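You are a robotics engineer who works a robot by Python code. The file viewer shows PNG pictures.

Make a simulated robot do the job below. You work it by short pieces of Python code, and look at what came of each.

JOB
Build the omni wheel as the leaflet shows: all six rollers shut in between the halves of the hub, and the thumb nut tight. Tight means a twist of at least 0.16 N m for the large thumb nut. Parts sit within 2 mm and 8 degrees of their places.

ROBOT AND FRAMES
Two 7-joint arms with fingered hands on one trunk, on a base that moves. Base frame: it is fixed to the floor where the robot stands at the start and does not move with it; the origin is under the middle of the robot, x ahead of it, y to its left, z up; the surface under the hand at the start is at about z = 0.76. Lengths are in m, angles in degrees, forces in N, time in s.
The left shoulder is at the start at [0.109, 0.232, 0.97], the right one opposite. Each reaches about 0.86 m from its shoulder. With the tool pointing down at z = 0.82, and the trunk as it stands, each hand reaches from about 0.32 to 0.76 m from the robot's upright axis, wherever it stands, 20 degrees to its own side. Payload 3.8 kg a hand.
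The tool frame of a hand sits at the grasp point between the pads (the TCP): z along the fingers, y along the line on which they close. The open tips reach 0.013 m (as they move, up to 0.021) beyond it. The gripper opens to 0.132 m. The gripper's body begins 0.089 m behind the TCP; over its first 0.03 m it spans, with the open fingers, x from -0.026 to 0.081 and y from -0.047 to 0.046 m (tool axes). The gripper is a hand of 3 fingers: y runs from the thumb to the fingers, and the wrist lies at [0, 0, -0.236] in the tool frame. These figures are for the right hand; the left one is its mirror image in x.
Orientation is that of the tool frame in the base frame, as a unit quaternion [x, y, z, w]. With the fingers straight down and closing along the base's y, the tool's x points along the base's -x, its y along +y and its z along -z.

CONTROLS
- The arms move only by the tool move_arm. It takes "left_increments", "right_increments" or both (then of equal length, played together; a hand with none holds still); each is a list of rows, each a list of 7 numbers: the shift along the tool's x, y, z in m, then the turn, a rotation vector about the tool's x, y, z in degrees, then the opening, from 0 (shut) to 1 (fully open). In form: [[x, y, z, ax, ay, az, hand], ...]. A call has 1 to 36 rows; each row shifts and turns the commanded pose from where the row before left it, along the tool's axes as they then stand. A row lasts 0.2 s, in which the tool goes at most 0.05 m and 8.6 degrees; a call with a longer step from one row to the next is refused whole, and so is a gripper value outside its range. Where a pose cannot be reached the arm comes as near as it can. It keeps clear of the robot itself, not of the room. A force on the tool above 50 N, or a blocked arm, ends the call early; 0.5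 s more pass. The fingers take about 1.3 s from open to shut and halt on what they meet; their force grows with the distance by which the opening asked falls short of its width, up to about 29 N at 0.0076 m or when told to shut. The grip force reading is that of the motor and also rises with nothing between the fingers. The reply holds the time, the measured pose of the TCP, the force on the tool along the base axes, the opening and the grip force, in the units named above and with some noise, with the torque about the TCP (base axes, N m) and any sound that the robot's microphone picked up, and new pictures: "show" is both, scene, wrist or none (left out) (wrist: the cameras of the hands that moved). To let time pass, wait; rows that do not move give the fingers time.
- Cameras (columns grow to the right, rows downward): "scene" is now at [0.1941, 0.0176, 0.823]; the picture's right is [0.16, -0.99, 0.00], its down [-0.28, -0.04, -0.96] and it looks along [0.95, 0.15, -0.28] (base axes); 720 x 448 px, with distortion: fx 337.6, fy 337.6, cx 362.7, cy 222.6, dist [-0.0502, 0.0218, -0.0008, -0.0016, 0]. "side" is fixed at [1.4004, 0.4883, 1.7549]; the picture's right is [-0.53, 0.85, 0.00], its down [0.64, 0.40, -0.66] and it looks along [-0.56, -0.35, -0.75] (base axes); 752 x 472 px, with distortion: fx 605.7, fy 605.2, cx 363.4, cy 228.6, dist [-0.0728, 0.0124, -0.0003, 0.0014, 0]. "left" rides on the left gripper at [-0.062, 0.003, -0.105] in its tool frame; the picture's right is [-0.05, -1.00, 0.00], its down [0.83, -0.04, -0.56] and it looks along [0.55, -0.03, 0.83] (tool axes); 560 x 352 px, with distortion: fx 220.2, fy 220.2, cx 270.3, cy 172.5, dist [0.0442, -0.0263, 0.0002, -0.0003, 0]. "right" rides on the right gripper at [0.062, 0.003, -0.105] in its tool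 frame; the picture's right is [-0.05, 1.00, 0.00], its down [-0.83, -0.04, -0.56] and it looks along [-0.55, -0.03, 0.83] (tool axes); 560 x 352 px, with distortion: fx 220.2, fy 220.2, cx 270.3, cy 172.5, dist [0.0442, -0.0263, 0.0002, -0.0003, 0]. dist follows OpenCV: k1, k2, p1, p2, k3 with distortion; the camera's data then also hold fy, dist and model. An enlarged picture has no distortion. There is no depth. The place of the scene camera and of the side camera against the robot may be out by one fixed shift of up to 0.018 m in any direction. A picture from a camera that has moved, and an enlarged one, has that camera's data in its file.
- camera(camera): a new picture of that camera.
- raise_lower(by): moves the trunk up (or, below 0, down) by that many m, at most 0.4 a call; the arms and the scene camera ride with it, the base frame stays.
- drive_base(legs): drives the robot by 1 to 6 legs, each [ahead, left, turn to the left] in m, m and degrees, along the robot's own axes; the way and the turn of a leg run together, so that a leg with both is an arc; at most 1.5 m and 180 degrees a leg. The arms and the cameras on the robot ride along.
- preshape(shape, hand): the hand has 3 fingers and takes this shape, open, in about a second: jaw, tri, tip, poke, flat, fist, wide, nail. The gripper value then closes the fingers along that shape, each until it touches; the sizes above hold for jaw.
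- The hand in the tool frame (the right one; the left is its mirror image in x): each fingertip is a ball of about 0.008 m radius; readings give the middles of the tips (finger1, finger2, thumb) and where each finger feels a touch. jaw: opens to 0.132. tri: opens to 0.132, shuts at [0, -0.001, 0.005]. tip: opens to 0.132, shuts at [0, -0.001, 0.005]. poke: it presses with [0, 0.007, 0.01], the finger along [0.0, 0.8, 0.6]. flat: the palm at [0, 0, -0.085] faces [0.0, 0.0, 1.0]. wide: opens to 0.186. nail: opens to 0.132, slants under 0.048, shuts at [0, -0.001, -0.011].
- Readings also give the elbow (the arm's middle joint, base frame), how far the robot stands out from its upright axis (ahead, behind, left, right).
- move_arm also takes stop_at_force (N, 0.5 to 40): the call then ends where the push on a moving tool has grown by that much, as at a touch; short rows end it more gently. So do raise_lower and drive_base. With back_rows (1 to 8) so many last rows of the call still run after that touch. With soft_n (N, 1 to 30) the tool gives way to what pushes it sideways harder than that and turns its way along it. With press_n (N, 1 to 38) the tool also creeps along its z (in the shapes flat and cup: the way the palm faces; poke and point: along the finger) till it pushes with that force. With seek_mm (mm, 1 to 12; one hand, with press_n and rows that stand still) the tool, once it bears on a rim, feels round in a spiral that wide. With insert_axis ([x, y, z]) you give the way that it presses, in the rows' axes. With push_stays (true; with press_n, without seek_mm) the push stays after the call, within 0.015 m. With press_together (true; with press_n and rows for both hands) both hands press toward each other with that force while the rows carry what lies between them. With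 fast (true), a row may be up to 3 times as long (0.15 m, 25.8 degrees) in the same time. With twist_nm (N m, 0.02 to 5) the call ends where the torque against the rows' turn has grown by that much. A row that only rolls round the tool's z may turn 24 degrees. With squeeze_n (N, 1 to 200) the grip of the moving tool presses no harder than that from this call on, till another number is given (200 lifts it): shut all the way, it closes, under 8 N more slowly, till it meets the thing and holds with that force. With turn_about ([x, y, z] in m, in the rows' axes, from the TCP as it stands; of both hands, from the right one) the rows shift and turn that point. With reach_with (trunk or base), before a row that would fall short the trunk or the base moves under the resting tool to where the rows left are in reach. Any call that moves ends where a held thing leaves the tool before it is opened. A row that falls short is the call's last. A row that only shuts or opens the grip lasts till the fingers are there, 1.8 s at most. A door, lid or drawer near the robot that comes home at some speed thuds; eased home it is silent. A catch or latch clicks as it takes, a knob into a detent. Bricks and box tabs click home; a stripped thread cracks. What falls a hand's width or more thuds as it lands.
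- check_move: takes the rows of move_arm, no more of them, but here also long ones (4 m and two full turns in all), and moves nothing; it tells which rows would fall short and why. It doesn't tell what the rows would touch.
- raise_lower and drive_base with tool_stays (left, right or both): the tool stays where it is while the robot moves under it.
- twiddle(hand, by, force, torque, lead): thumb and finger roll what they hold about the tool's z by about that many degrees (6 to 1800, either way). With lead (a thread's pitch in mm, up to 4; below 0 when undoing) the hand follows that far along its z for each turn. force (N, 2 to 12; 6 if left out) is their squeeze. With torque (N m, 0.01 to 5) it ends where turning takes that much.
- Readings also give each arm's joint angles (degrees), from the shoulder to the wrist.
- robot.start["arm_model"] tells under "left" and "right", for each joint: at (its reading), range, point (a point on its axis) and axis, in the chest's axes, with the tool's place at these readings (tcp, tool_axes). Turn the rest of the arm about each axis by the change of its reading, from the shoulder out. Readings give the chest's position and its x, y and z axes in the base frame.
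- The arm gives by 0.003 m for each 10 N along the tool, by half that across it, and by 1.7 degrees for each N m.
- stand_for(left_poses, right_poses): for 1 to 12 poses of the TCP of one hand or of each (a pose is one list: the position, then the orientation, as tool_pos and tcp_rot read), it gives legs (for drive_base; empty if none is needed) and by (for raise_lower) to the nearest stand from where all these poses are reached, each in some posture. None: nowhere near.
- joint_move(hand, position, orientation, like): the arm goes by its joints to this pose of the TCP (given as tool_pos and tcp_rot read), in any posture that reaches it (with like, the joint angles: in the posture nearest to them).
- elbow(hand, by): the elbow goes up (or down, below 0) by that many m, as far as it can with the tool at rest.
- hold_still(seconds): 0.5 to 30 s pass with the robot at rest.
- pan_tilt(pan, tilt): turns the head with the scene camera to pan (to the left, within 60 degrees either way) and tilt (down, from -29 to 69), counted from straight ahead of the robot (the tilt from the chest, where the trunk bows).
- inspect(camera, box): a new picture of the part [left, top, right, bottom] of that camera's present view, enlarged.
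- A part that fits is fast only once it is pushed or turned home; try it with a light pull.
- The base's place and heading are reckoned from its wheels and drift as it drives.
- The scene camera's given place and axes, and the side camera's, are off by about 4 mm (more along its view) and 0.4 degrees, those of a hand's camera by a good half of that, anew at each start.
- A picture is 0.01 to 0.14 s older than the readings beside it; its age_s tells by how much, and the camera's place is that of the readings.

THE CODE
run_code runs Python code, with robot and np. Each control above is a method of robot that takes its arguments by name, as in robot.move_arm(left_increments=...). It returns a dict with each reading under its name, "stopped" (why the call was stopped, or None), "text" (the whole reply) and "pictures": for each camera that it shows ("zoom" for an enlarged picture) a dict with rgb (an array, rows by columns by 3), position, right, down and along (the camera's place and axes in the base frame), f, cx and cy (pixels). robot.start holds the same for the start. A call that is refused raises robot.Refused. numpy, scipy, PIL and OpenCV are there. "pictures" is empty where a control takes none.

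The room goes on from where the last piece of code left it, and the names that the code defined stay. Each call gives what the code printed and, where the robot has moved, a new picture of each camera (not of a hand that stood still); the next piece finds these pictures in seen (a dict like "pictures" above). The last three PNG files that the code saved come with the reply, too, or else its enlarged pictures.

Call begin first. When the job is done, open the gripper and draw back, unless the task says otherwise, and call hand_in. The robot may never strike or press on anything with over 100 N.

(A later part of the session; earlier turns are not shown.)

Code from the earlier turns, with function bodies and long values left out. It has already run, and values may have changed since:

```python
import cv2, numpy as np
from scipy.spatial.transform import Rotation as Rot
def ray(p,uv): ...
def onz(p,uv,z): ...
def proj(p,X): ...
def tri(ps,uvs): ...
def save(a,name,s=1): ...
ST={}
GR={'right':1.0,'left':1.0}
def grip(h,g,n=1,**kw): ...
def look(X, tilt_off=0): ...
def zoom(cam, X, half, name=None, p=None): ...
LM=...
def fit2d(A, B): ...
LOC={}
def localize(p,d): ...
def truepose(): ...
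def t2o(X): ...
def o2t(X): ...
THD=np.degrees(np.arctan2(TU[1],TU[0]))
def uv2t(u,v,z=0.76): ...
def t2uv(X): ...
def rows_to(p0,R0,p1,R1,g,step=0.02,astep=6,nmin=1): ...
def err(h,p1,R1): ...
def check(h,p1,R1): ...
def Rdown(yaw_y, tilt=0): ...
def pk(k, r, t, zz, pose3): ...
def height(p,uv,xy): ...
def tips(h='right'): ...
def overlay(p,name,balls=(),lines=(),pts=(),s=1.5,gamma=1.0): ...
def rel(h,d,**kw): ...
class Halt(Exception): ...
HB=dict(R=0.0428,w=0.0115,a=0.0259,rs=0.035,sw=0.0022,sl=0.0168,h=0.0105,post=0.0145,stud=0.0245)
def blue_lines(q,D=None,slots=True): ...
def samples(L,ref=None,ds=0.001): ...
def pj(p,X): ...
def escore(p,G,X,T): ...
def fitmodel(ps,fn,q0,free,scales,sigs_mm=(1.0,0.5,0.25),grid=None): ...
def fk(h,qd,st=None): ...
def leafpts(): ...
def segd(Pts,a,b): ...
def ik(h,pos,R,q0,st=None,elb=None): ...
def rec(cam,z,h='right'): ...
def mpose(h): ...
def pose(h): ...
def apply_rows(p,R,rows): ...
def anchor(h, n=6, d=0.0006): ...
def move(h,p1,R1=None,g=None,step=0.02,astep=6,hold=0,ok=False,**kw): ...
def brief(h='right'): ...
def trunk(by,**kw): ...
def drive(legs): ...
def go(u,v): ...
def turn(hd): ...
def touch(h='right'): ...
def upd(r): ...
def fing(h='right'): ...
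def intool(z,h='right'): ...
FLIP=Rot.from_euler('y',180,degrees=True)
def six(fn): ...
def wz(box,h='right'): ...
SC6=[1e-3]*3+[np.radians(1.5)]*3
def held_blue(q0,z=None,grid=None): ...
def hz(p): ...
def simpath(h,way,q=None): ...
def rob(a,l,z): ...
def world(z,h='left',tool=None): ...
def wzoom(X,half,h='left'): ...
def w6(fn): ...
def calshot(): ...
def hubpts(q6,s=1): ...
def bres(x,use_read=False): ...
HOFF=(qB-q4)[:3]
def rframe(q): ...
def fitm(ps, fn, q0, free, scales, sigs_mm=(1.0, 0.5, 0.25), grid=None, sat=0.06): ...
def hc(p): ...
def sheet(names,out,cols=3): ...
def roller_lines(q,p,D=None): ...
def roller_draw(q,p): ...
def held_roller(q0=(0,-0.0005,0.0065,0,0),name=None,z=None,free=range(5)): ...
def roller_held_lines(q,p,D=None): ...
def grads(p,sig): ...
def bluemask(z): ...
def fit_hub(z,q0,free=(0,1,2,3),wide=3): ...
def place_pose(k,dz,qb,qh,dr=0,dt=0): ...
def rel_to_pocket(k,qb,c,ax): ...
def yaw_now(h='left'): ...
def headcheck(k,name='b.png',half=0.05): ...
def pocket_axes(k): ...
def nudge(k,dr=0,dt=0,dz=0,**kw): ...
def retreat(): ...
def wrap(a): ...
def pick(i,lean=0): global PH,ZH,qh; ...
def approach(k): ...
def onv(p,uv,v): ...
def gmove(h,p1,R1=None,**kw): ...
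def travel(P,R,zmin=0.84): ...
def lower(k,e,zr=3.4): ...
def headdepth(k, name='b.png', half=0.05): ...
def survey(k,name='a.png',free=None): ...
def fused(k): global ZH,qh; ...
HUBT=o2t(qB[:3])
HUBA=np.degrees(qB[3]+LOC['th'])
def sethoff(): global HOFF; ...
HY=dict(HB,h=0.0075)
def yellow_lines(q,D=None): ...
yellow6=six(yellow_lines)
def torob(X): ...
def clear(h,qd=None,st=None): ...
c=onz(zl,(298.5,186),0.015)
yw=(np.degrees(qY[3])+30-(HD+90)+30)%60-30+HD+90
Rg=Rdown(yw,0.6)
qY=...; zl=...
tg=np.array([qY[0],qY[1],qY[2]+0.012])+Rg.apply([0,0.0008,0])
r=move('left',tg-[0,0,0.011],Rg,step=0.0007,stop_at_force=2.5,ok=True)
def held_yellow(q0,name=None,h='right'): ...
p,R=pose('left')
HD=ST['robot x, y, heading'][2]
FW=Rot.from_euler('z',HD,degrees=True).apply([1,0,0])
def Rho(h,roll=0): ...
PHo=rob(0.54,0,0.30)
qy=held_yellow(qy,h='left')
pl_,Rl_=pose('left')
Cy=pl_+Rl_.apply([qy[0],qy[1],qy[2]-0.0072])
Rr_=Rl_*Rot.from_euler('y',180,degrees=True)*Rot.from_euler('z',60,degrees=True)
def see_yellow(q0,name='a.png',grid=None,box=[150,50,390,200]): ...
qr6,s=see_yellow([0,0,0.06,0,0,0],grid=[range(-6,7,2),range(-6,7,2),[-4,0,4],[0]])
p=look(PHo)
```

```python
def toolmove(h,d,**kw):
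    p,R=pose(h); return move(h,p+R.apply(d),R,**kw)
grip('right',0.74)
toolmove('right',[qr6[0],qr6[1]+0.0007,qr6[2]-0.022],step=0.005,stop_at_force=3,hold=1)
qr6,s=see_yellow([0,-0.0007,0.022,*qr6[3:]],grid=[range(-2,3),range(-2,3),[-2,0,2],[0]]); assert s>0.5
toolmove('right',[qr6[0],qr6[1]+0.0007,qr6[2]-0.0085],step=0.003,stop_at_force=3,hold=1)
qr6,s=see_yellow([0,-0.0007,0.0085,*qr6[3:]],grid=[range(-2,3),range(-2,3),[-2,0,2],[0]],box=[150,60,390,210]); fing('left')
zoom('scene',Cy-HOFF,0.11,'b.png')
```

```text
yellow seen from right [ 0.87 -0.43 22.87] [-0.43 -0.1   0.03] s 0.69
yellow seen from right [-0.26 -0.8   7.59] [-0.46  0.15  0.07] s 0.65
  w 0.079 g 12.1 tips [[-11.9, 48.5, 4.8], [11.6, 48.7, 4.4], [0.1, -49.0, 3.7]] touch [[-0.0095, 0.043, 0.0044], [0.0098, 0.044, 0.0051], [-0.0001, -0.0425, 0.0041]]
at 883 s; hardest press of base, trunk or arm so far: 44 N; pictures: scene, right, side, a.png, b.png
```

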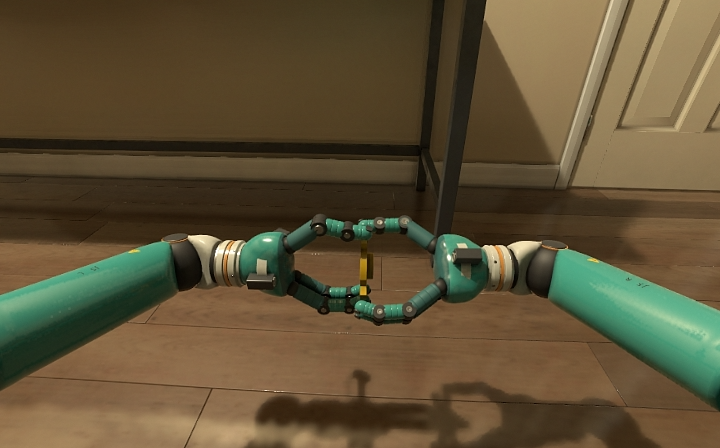

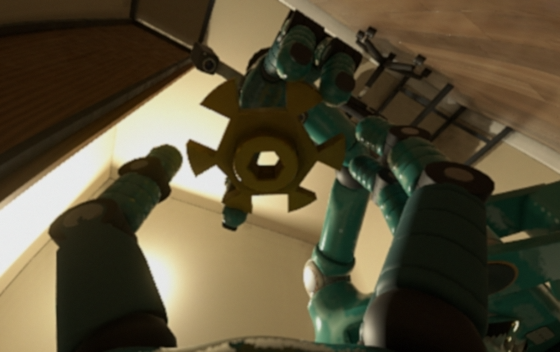

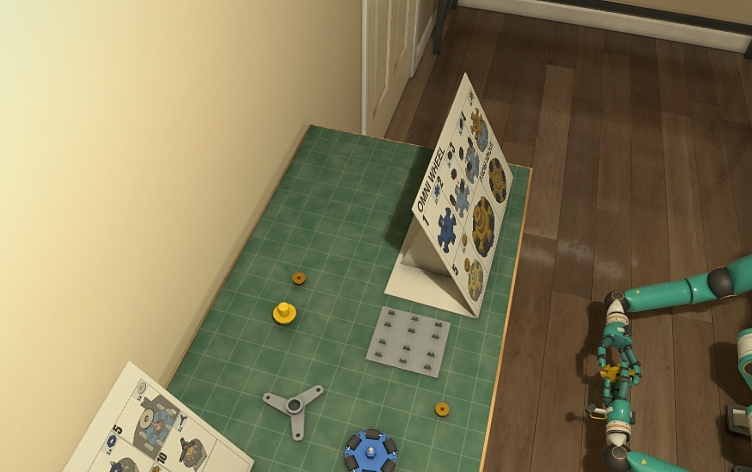

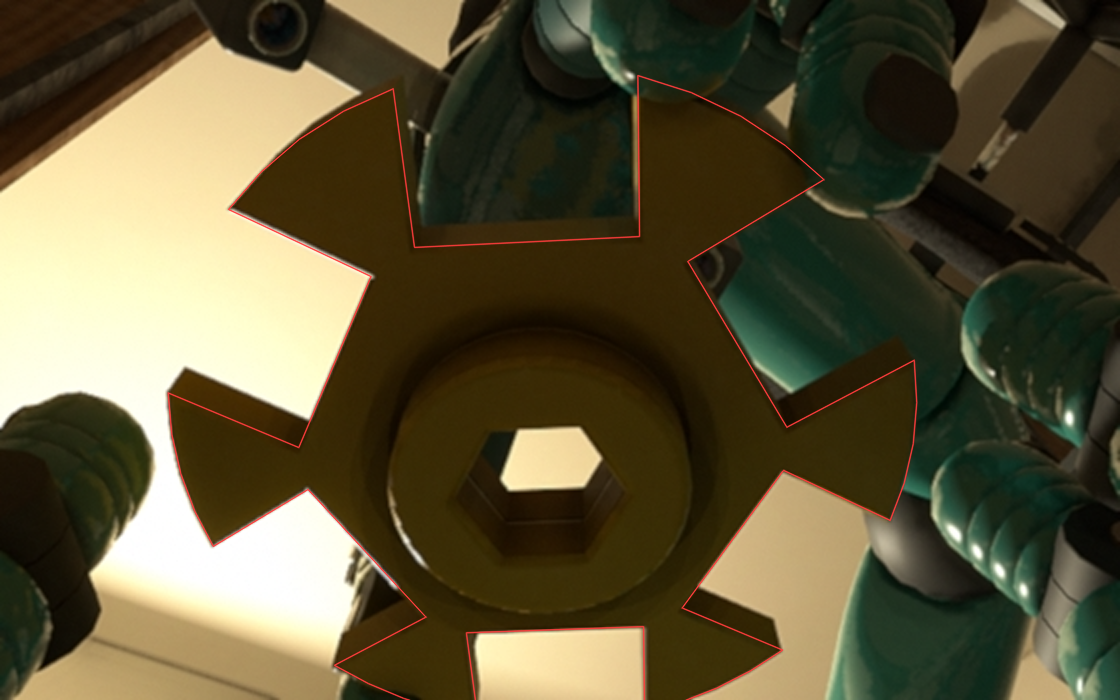

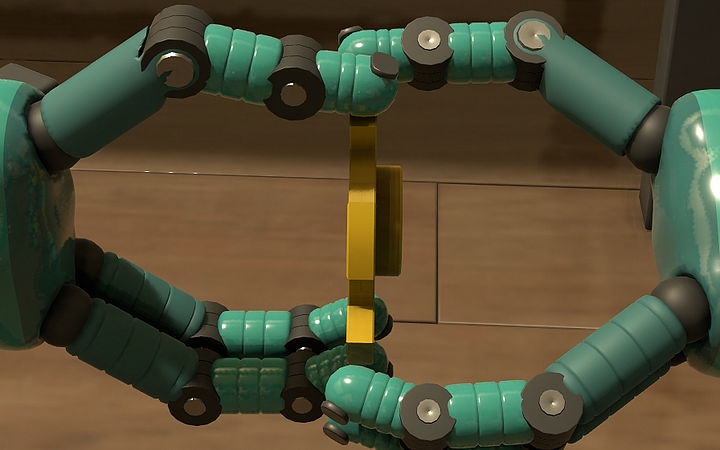

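```python
toolmove('right',[0,0,-0.0011],hold=1)
grip('right',0.55,1,squeeze_n=12); grip('right',0.55,3); fing('right'); brief('right')
t=touch('right'); assert t is not None and len(t)==3 and all(x is not None for x in t) and 0.078<ST['right_width']<0.083
grip('left',0.76,2); fing('left'); fing('right')
qr6,s=see_yellow([0,-0.0007,0.0087,0,0,0],box=[150,60,390,210])
toolmove('left',[0,0,-0.03],step=0.004,stop_at_force=3); toolmove('left',[0,0,-0.09],step=0.015)
qr6,s=see_yellow(qr6,box=[150,60,390,210]); fing('right')
zoom('scene',Cy-HOFF,0.11,'b.png')
```

```text
w 0.0806 g 12.1 tips [[11.7, 47.9, 5.1], [-12.7, 47.9, 5.6], [-0.4, -50.5, 3.8]] touch [[0.0098, 0.0428, 0.0049], [-0.0105, 0.0431, 0.0044], [-0.0005, -0.0435, 0.0038]]
right t 885.3 pos [0.3527 0.6397 0.299 ] cmd [0.3526 0.64   0.2978] z [0.994 0.111 0.004] yaw_y 96.2 F [-0.1, -1.0, 1.8] M [-0.03, 0.0, -0.02] w 0.0806 g 12.1 stop None
  w 0.0982 g 0.0 tips [[-12.2, 58.4, 5.2], [11.8, 58.5, 4.6], [0.0, -59.1, 5.2]] touch None
  w 0.0809 g 11.9 tips [[11.6, 49.5, 4.9], [-12.7, 47.9, 5.6], [-0.1, -48.6, 3.6]] touch [[0.0111, 0.0426, 0.0046], [-0.0101, 0.0427, 0.0052], [0.0008, -0.0431, 0.0037]]
yellow seen from right [-0.27  0.32  9.1 ] [-0.62 -0.42 -0.1 ] s 0.64
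yellow seen from right [-0.18  0.33  9.03] [-0.5  -0.07 -0.05] s 0.67
  w 0.0809 g 12.5 tips [[11.6, 49.5, 4.9], [-12.7, 47.9, 5.6], [-0.1, -48.6, 3.6]] touch [[0.0113, 0.0419, 0.0052], [-0.01, 0.043, 0.0048], [0.0, -0.0427, 0.004]]
at 891 s; hardest press of base, trunk or arm so far: 44 N; pictures: scene, right, left, side, a.png, b.png
```

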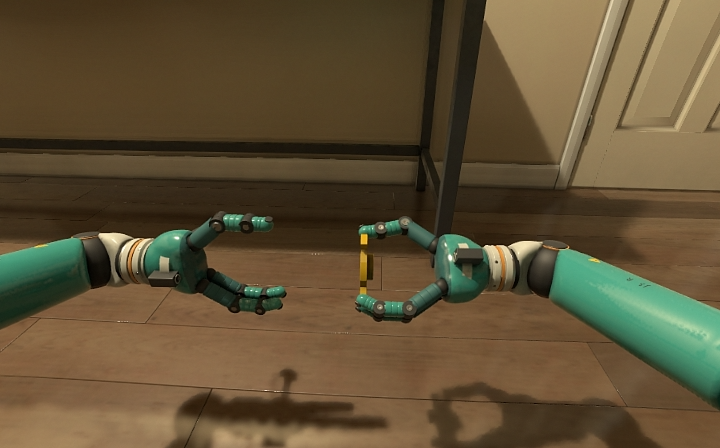

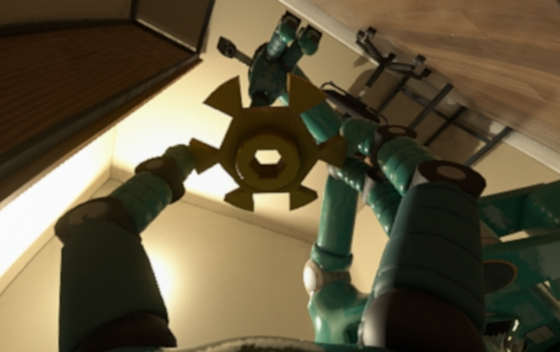

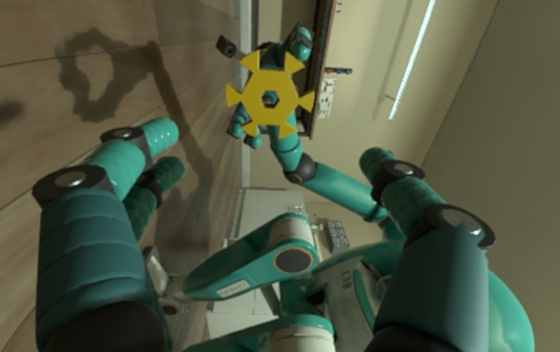

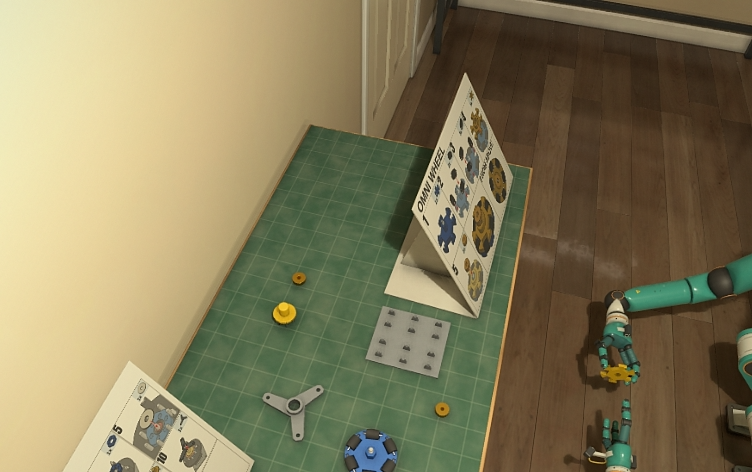

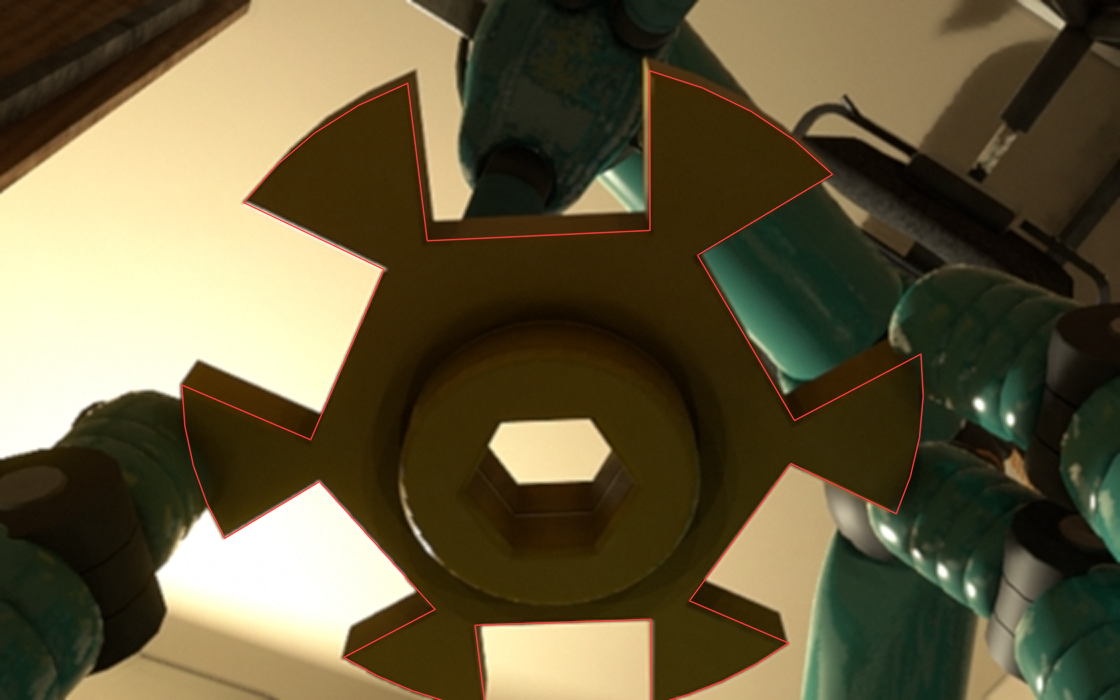

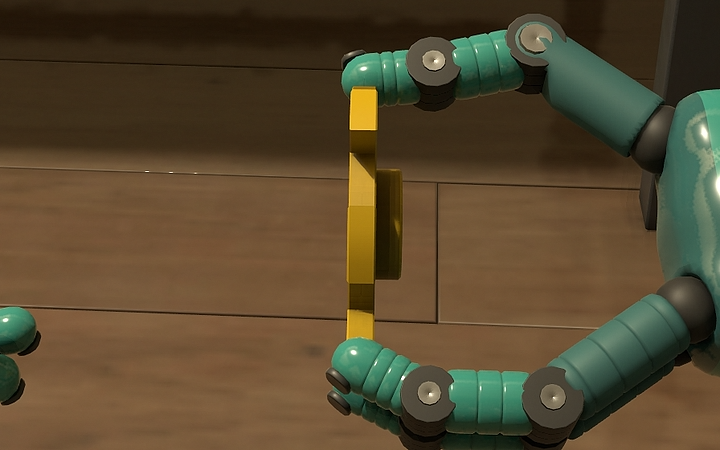

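```python
def chk():
    global qy
    qy=held_yellow(qy); t=touch('right')
    assert qy[2]<0.0115 and ST['right_width']>0.078
qy=qr6.copy()
gmove('left',rob(0.44,0.25,0.36),Rdown(HD+90),seg=0.06,step=0.02)
gmove('right',rob(0.47,-0.2,0.36),Rdown(HD-90),seg=0.06,astep=4,step=0.012); chk(); print(ST['right_joint angles'],ST['left_joint angles'])
trunk(0.25); chk(); trunk(0.19); chk(); print(ST['trunk travel left (down, up)'],torob(ST['right_tool_pos']),torob(ST['left_tool_pos']))
gmove('right',rob(0.45,-0.17,0.95),Rdown(HD-90),seg=0.06,step=0.012); chk()
gmove('left',rob(0.37,0.25,1.10),Rdown(HD+90),seg=0.08,step=0.025)
r=upd(robot.pan_tilt(pan=10,tilt=25)); print(ST['stands out'])
```

```text
min clearance 0.423
min clearance 0.314
t 904.3 yellow in right [-0.22  0.05  8.97] [-0.84 -0.31 -0.03] s 0.77 w 0.0809
[75.1, 65.7, -36.1, 129.0, -114.7, 100.2, -19.9] [61.4, 75.2, -26.1, 134.6, -113.3, 94.1, -23.9]
t 908.0 yellow in right [-0.22 -0.02  8.93] [-0.89 -0.25 -0.01] s 0.79 w 0.0809
t 910.9 yellow in right [-0.23 -0.02  8.89] [-0.91 -0.17 -0.  ] s 0.78 w 0.0809
[-0.451, 0.031] [ 0.4698 -0.1996  0.7978] [0.439  0.2486 0.7966]
min clearance 0.468
t 915.9 yellow in right [-0.23 -0.03  8.96] [-0.78 -0.25 -0.06] s 0.77 w 0.0809
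min clearance 0.536
[0.538, 0.28, 0.565, 0.496]
at 923 s; hardest press of base, trunk or arm so far: 44 N; pictures: scene, right, left, side, 1131_zoom.png, 1133_zoom.png, 1137_zoom.png
```

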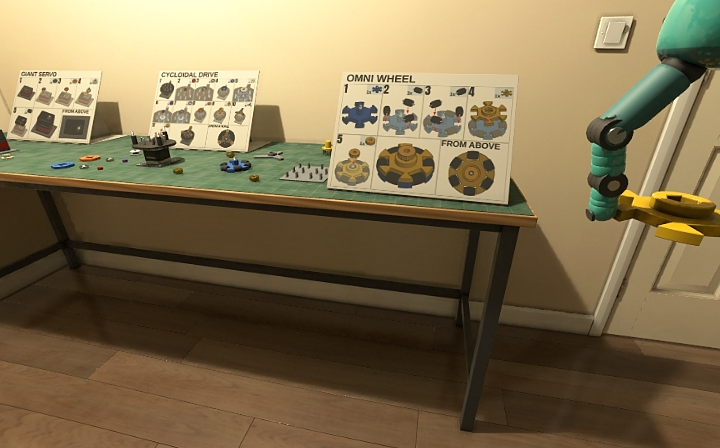

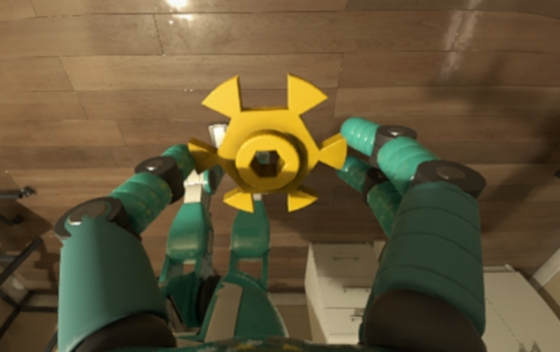

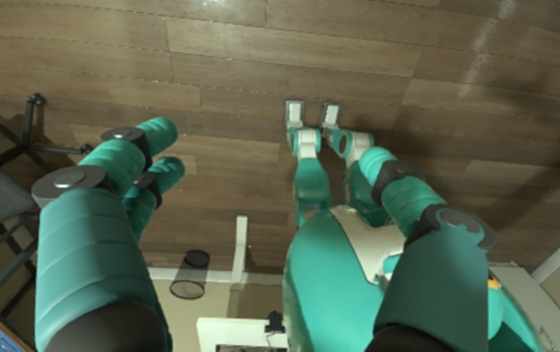

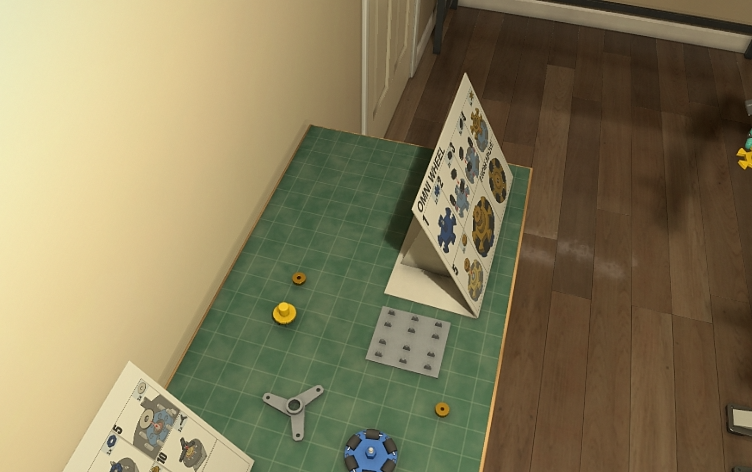

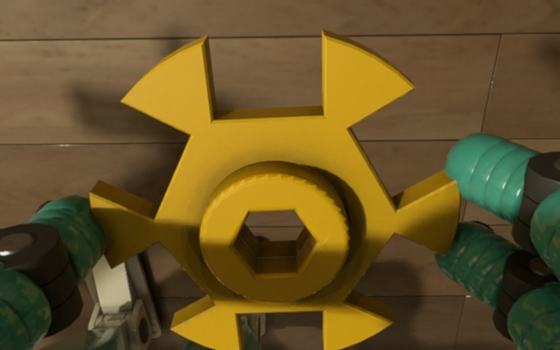

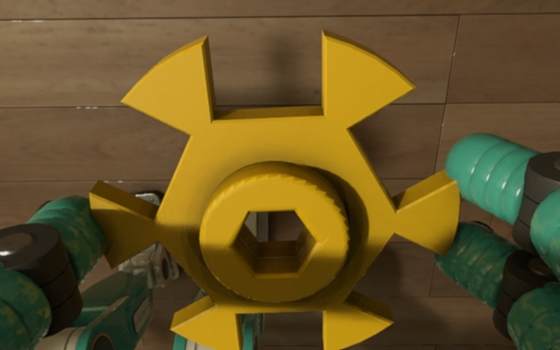

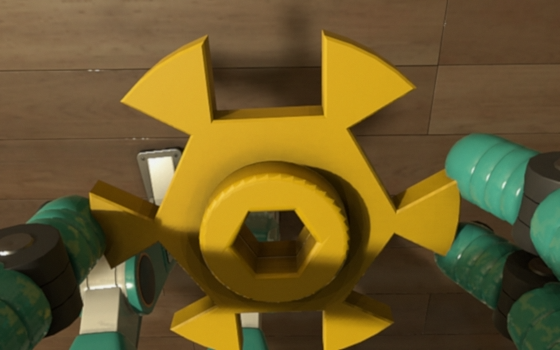

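```python
sethoff(); localize(hc(seen['scene']),{'lb_far':(327,188),'lb_near':(508,205),'tabB':(537,217),'nut2':(254,177),'nut3':(178,170)})
go(0.3,0.66); turn(THD-90); chk(); go(0.86,0.62); chk()
r=upd(robot.pan_tilt(pan=0,tilt=28)); sethoff()
```

```text
drift 11.845603240434293 [ 0.154  -0.0299] res 0.016891199199989382 true pose [0.2017 1.1824] -71.55439675956572
drive None [0.2992 0.6607 0.    ] -71.3543967595657
drive None [0.2987 0.664  0.    ] -75.05439675956572
t 925.8 yellow in right [-0.17  0.02  8.83] [-0.83 -0.17 -0.08] s 0.78 w 0.0809
drive None [0.8614 0.6187 0.    ] -74.65439675956571
t 931.5 yellow in right [-0.2   0.12  8.83] [-0.41 -0.18 -0.27] s 0.78 w 0.0809
at 933 s; hardest press of base, trunk or arm so far: 44 N; pictures: scene, right, left, side, 1146_zoom.png, 1148_zoom.png
```

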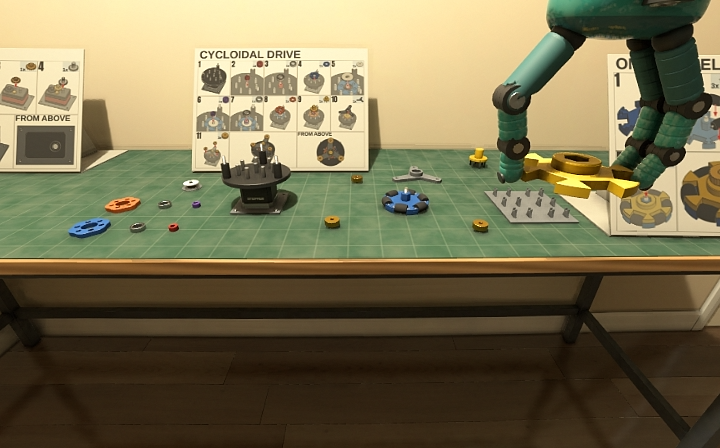

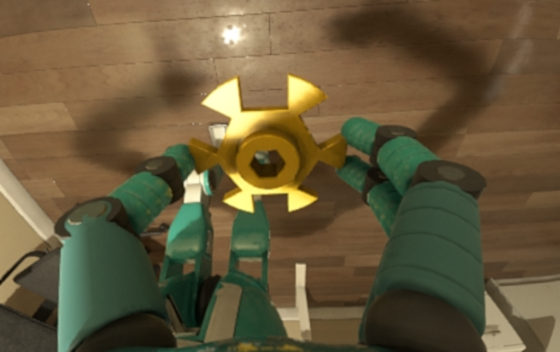

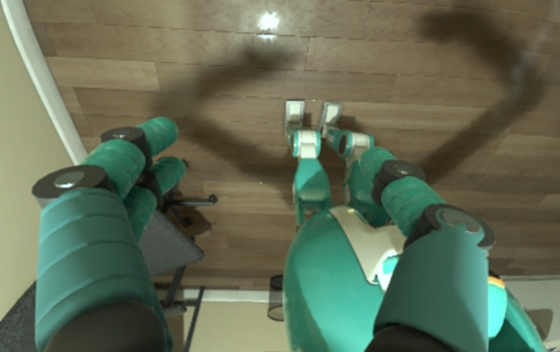

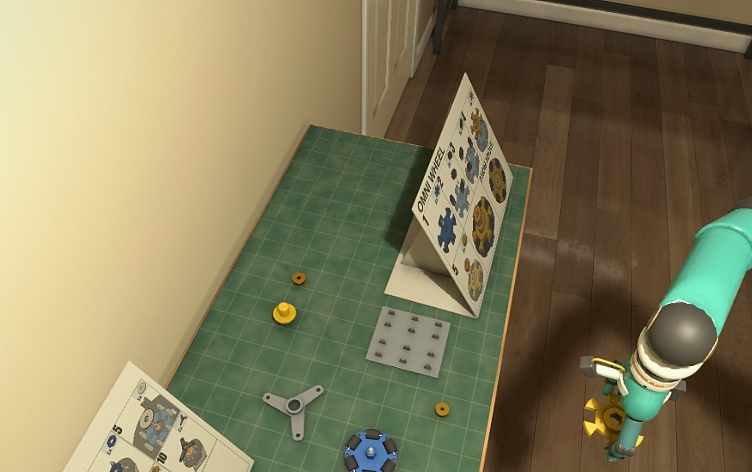

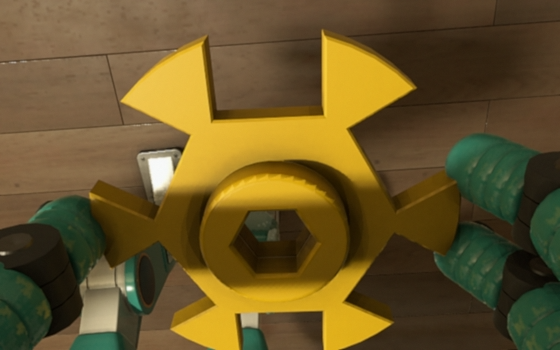

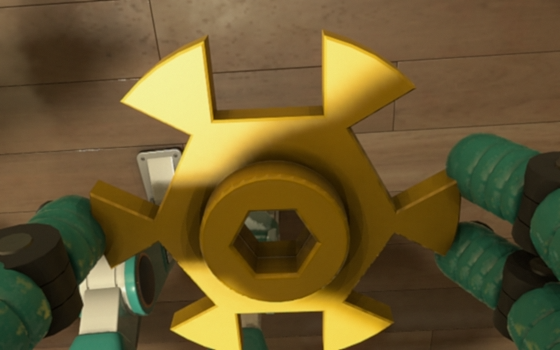

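```python
LM['hub']=(HUBT[0],HUBT[1],0.7955)
localize(hc(seen['scene']),{'lb_far':(610,236),'nut2':(480,223),'nut3':(332,219),'nut4':(357,177),'hub':(405.5,188),'tray2':(579,222),'tray3':(512,222)})
print(t2uv(truepose()[0]),t2uv(o2t(ST['right_elbow'])))
go(0.87,0.30); chk(); print(clear('right'),clear('left')); HD=ST['robot x, y, heading'][2]; sethoff()
qB=np.r_[t2o(HUBT)[:2],0.7608,np.radians(HUBA)-LOC['th']]
p=hc(look(qB[:3]+[0,0,0.02]))
zs=hc(zoom('scene',qB[:3]+[0,0,0.01]-HOFF,0.075))
qs,s=fit_hub(zs,qB,wide=14); print(qs,np.degrees(qs[3]),s); overlay(zs,'b.png',lines=blue_lines(qs))
yw=(np.degrees(qs[3])+30-(HD-90)+30)%60-30+HD-90; print(yw,HD-90)
Rg=Rdown(yw)
gmove('right',np.r_[qs[:2],0.90]+Rg.apply([-0.06,0,0]),Rg,seg=0.05,step=0.012); anchor('right',6); chk()
zr=wzoom(qs[:3]+[0,0,0.01],0.09,'right'); save(zr['rgb'],'a.png',2); print(ST['right_joint angles'])
```

```text
drift 12.69490405838721 [ 0.1703 -0.0479] res 0.005367218529323592 true pose [0.9434 1.088 ] -73.80509594161279
[0.8593 0.6127 0.    ] [0.4319 0.2977 1.1303]
drive None [0.8696 0.3003 0.    ] -74.40509594161279
t 935.0 yellow in right [-0.2   0.12  8.85] [-0.28 -0.27 -0.28] s 0.78 w 0.0809
(np.float64(0.14062512459150558), np.float64(0.3763809148774792)) (np.float64(0.41164732324410985), np.float64(0.4586800050905881))
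[0.9604 0.1507 0.7616 0.2461] 14.099096870032488 0.6946381296539929
-195.9009031299675 -177.1
min clearance 0.116
t 943.4 yellow in right [-0.24  0.11  8.94] [-0.34 -0.33 -0.27] s 0.78 w 0.0809
[82.2, 42.8, -58.8, 110.4, -100.0, 99.3, 10.3]
at 943 s; hardest press of base, trunk or arm so far: 44 N; pictures: scene, right, left, side, b.png, a.png
```

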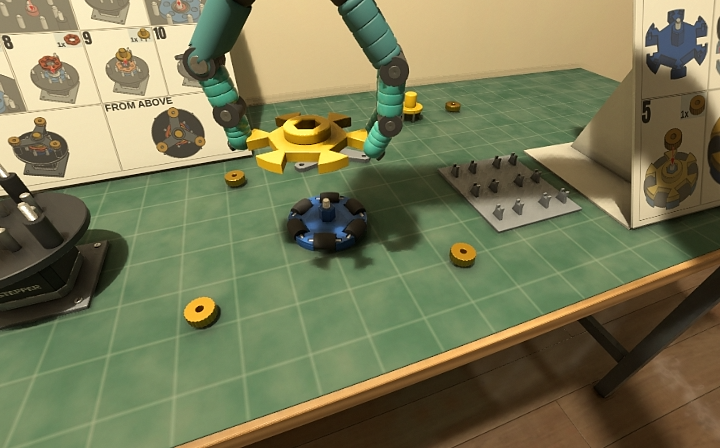

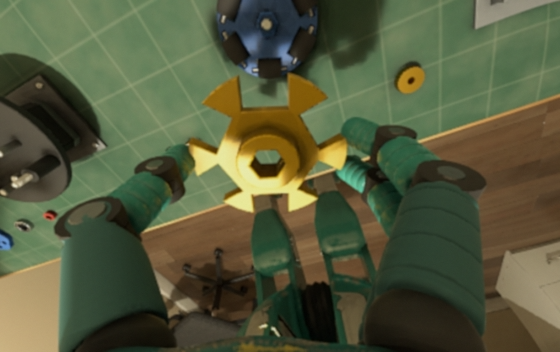

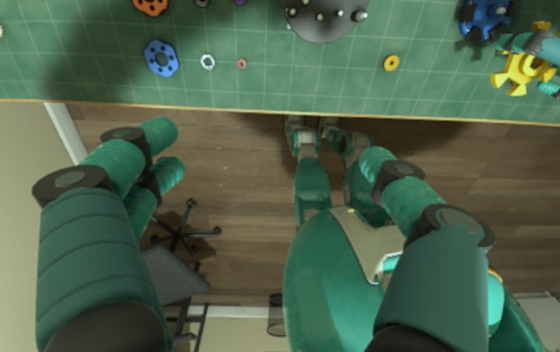

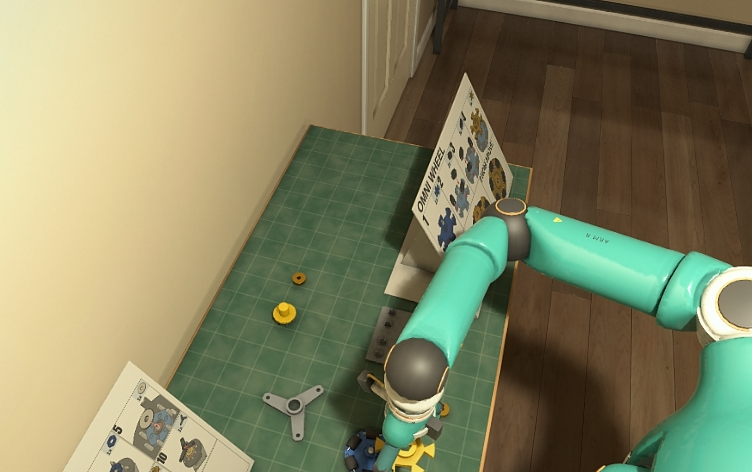

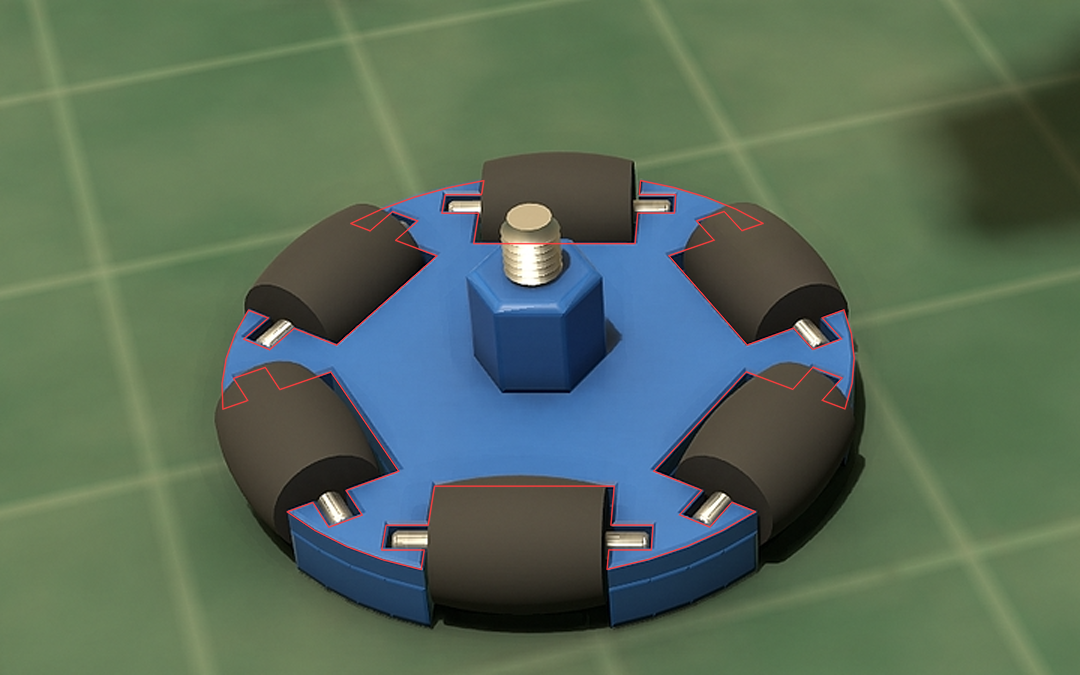

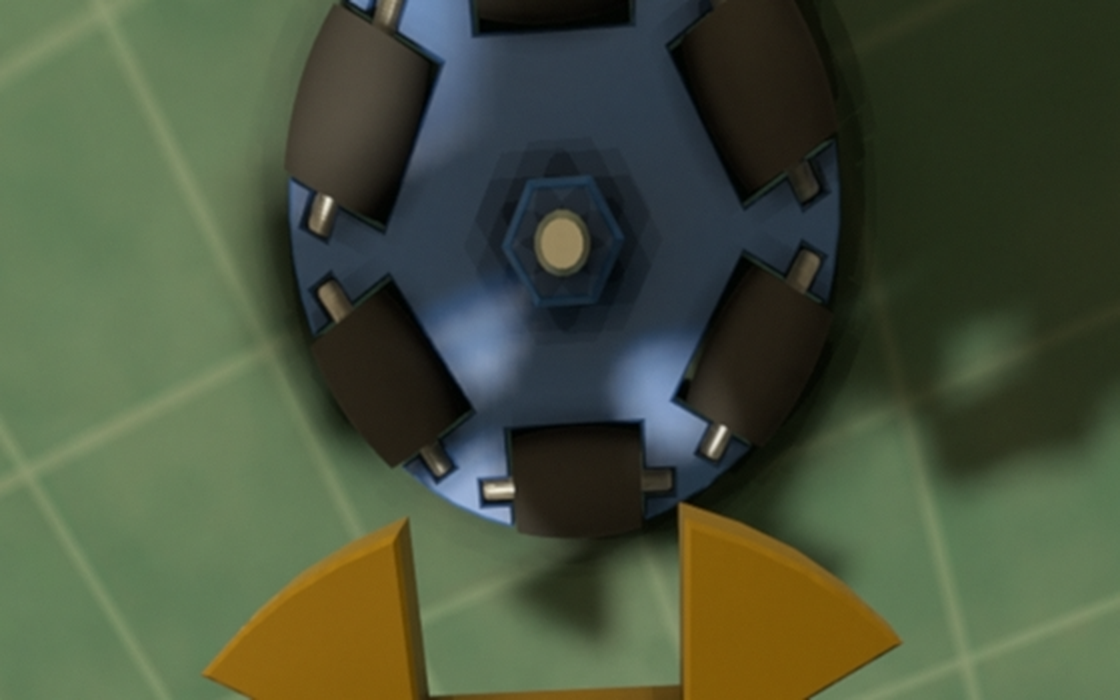

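```python
import inspect as _i
print(qs, qy, GR)
print(brief('right'))
```

```text
[0.9604 0.1507 0.7616 0.2461] [-0.0002  0.0001  0.0089 -0.006  -0.0058 -0.0047] {'right': 0.55, 'left': 0.76}
right t 943.4 pos [0.9785 0.2076 0.9012] cmd [0.9777 0.2079 0.9006] z [ 0.003  0.002 -1.   ] yaw_y 164.3 F [0.8, -0.4, 0.4] M [-0.02, 0.0, -0.02] w 0.0809 g 11.9 stop None
None
at 943 s; hardest press of base, trunk or arm so far: 44 N; pictures: none, as the robot has not moved
```

```python
qb,s=fit_hub(zr,qs,wide=8)
print(qb[:3],np.degrees(qb[3]),s)
overlay(zr,'a.png',lines=blue_lines(qb),s=2)
qy=held_yellow(qy,'b.png')
print(HB,HY)
p=robot.camera(camera='right')['pictures']['right']; save(p['rgb'],'c.png')
```

```text
[0.9601 0.1511 0.7613] 14.574039523185549 0.611568206041536
t 943.4 yellow in right [-0.25  0.11  8.96] [-0.34 -0.35 -0.27] s 0.78 w 0.0809
{'R': 0.0432, 'w': 0.0117, 'a': 0.02605, 'rs': 0.03575, 'sw': 0.0023, 'sl': 0.0171, 'h': 0.0105, 'post': 0.0145, 'stud': 0.0245} {'R': 0.0432, 'w': 0.0117, 'a': 0.02605, 'rs': 0.03575, 'sw': 0.0023, 'sl': 0.0171, 'h': 0.0072, 'post': 0.0145, 'stud': 0.0245}
at 943 s; hardest press of base, trunk or arm so far: 44 N; pictures: a.png, b.png, c.png
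```

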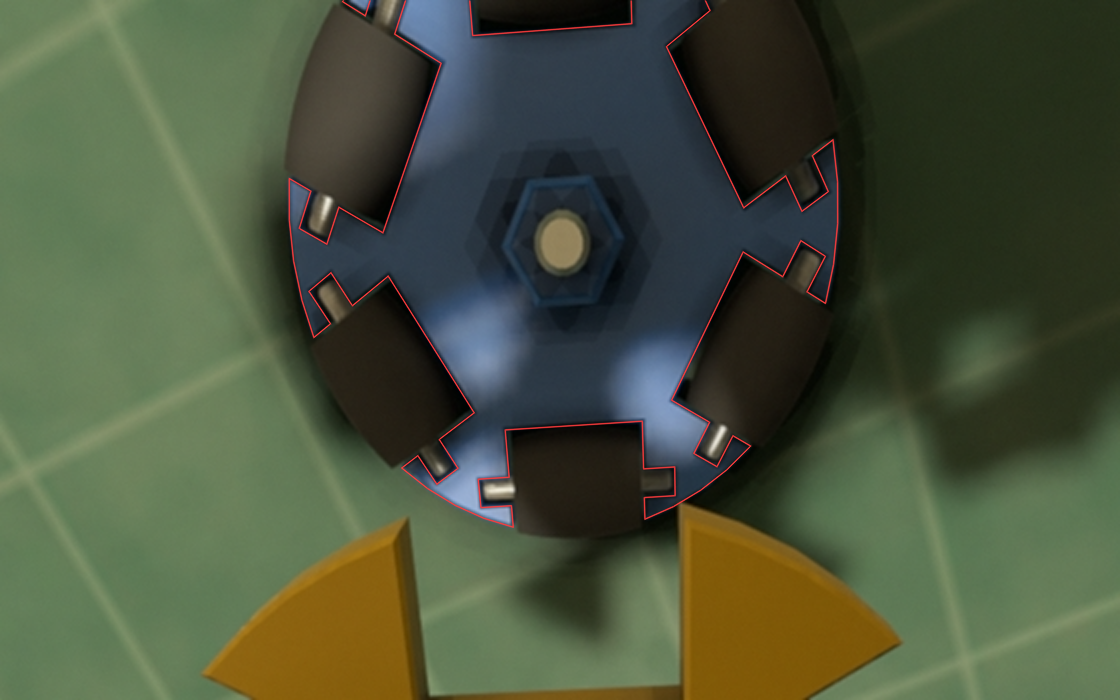

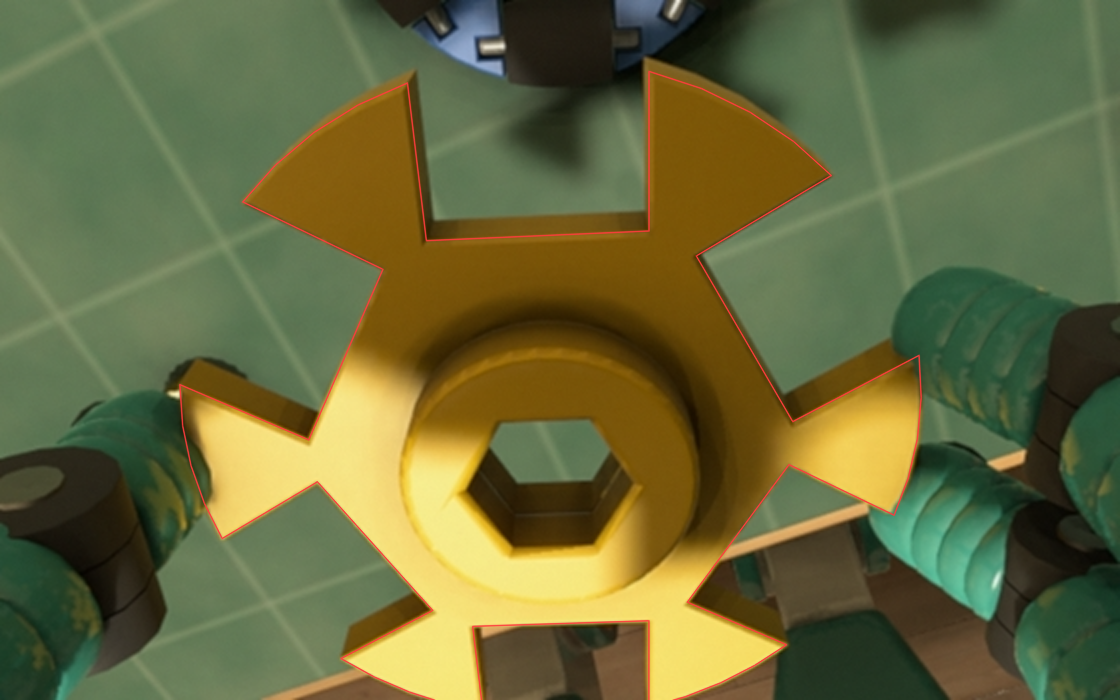

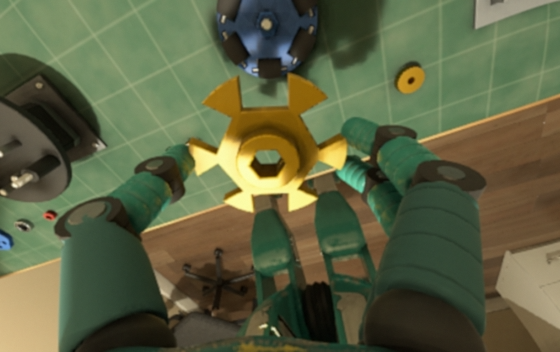

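```python
def ypose(tool=None,q=None):
    p,R=tool or pose('right'); q=qy if q is None else q
    Ry=Rot.from_rotvec([q[3],q[4],0])*FLIP*Rot.from_euler('z',q[5])
    return p+R.apply(q[:3]),R*Ry
def ypocket(tool=None):
    # world pocket angle of the held yellow half
    p,R=tool or pose('right')
    L=yellow6(qy); e=R.apply(L[2]); c=p+R.apply(qy[:3]); m=e.mean(0)+p-c
    d=e[0]-e[1]
    return (np.degrees(np.arctan2(d[1],d[0]))-90)%60
c,Ry=ypose(); print(c,Ry.apply([0,0,1]),ypocket(),np.degrees(qb[3])%60, Ry.as_euler('zyx',degrees=True))
def target(qb,zbot):
    # tool pose that puts the yellow bottom face at zbot over the blue hub
    Rq=Rot.from_rotvec([qy[3],qy[4],0])*FLIP*Rot.from_euler('z',qy[5])
    c,Ry=ypose(); a=np.arctan2(*Ry.apply([1,0,0])[[1,0]])
    da=np.radians((np.degrees(qb[3])-ypocket()+30)%60-30)
    Rw=Rot.from_euler('z',a+da); Rt=Rw*Rq.inv()
    return np.array([qb[0],qb[1],zbot])-Rt.apply(qy[:3]),Rt
pt,Rt=target(qb,0.825); print(pt,(Rt*pose('right')[1].inv()).as_rotvec(degrees=True))
xo=Rt.apply([1,0,0]); xo[2]=0
print(simpath('right',[(pt-0.04*xo,Rt),(pt,Rt),(target(qb,0.772)[0],Rt)]))
```

```text
[0.9777 0.2082 0.8916] [ 0.0017 -0.0109  0.9999] 13.939516696039533 14.574039523185549 [73.9377  0.0952  0.6251]
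[0.9601 0.1509 0.834 ] [-0.6245 -0.0986  0.6332]
 -> [ 0.79  -0.134  0.834] err 0.0 clear 0.108 [  77.   42.  -63.  105. -108.   93.    4.] elbow [ 0.51 -0.03  1.06]
 -> [ 0.778 -0.172  0.834] err 0.0 clear 0.108 [  78.   42.  -63.   97. -107.   91.   -3.] elbow [ 0.51 -0.04  1.07]
 -> [ 0.778 -0.172  0.781] err 0.0 clear 0.103 [  74.   39.  -66.   94. -111.   86.   -5.] elbow [ 0.51 -0.03  1.04]
[  74.4714   39.4924  -65.8412   93.5472 -111.1195   86.4546   -4.6765]
at 943 s; hardest press of base, trunk or arm so far: 44 N; pictures: none, as the robot has not moved
```

```python
pt,Rt=target(qb,0.835)
move('right',pt-0.055*xo,Rt,step=0.01,hold=2)
chk()
z1=wzoom([qb[0],qb[1],0.772],0.065,'right')
q1,s=fit_hub(z1,qb,wide=2); print(q1[:3],np.degrees(q1[3]),s)
overlay(z1,'a.png',lines=blue_lines(q1),s=2)
brief('right')
```

```text
t 945.1 yellow in right [-0.26  0.11  8.9 ] [-0.38 -0.44 -0.25] s 0.78 w 0.0809
[0.9609 0.1508 0.7612] 14.837859515012395 0.4621406240835492
right t 945.1 pos [0.9741 0.2041 0.8447] cmd [0.9745 0.204  0.844 ] z [-0.001 -0.006 -1.   ] yaw_y 164.7 F [-0.4, 0.1, -1.1] M [0.02, 0.01, -0.01] w 0.0809 g 12.0 stop None
at 945 s; hardest press of base, trunk or arm so far: 44 N; pictures: scene, right, side, a.png
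```

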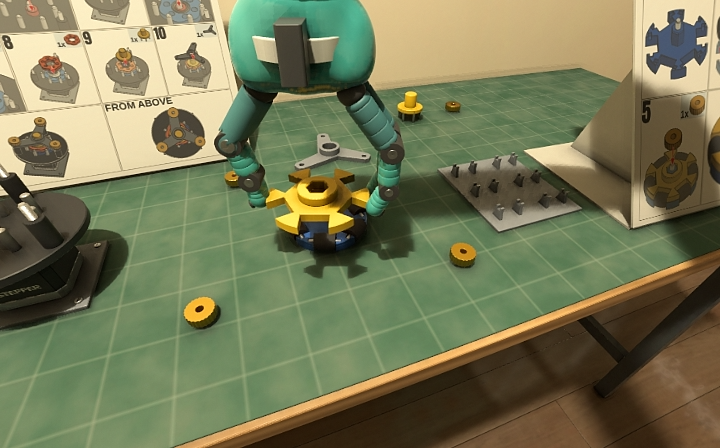

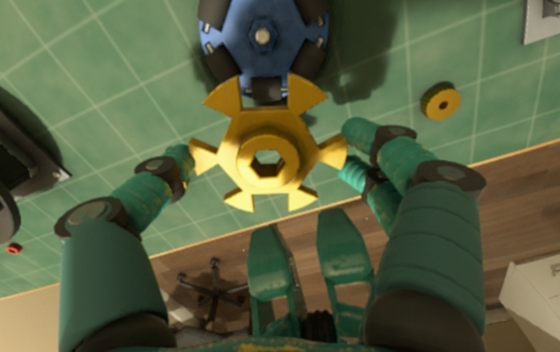

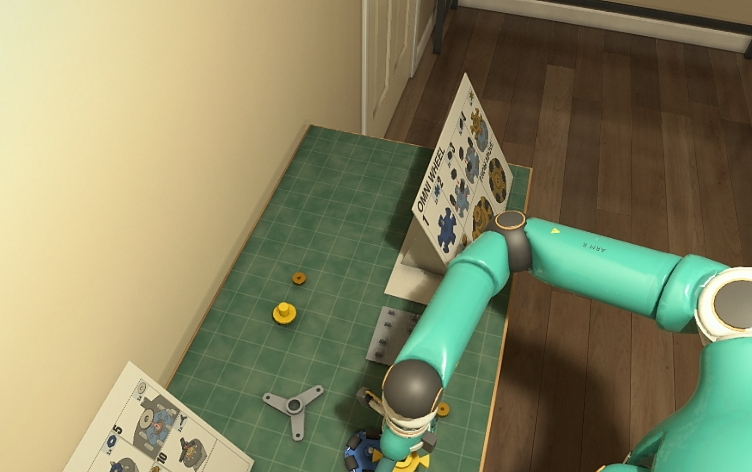

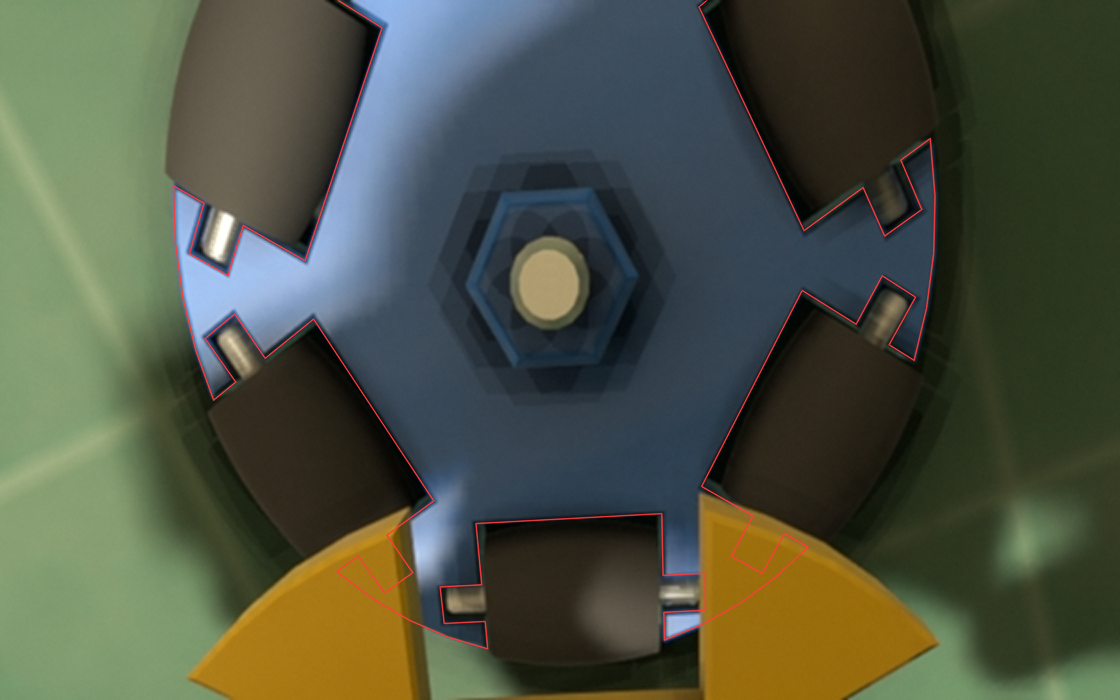

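```python
qb=q1.copy(); qb[3]=np.radians(14.7)
pt,Rt=target(qb,0.82); move('right',pt,Rt,step=0.01)
pt,Rt=target(qb,0.804); move('right',pt,Rt,step=0.005,hold=2)
chk(); brief('right')
z2=wzoom([qb[0],qb[1],0.785],0.06,'right')
def post_lines(q):
    P=(q[0],q[1],q[2],q[3]); r=0.008/np.cos(np.pi/6)
    hexp=np.array([[q[0]+r*np.cos(q[3]+np.pi/6+k*np.pi/3),q[1]+r*np.sin(q[3]+np.pi/6+k*np.pi/3),q[2]+0.0245] for k in range(7)])
    st=np.array([[q[0]+0.0033*np.cos(t),q[1]+0.0033*np.sin(t),q[2]+0.035] for t in np.linspace(0,2*np.pi,17)])
    return [hexp,st]
overlay(z2,'a.png',lines=blue_lines(qb)+post_lines(qb),s=2)
zh=zoom('scene',np.array([qb[0],qb[1],0.79])-HOFF,0.07); save(zh['rgb'],'b.png')
```

```text
t 948.0 yellow in right [-0.08  0.04  8.59] [-0.84 -0.2   0.  ] s 0.80 w 0.0809
right t 948.0 pos [0.9595 0.1498 0.8127] cmd [0.9609 0.1506 0.8129] z [-0.002 -0.014 -1.   ] yaw_y 164.7 F [0.2, 0.4, -0.4] M [0.01, -0.02, 0.01] w 0.0809 g 11.8 stop None
at 948 s; hardest press of base, trunk or arm so far: 44 N; pictures: scene, right, side, a.png, b.png
```

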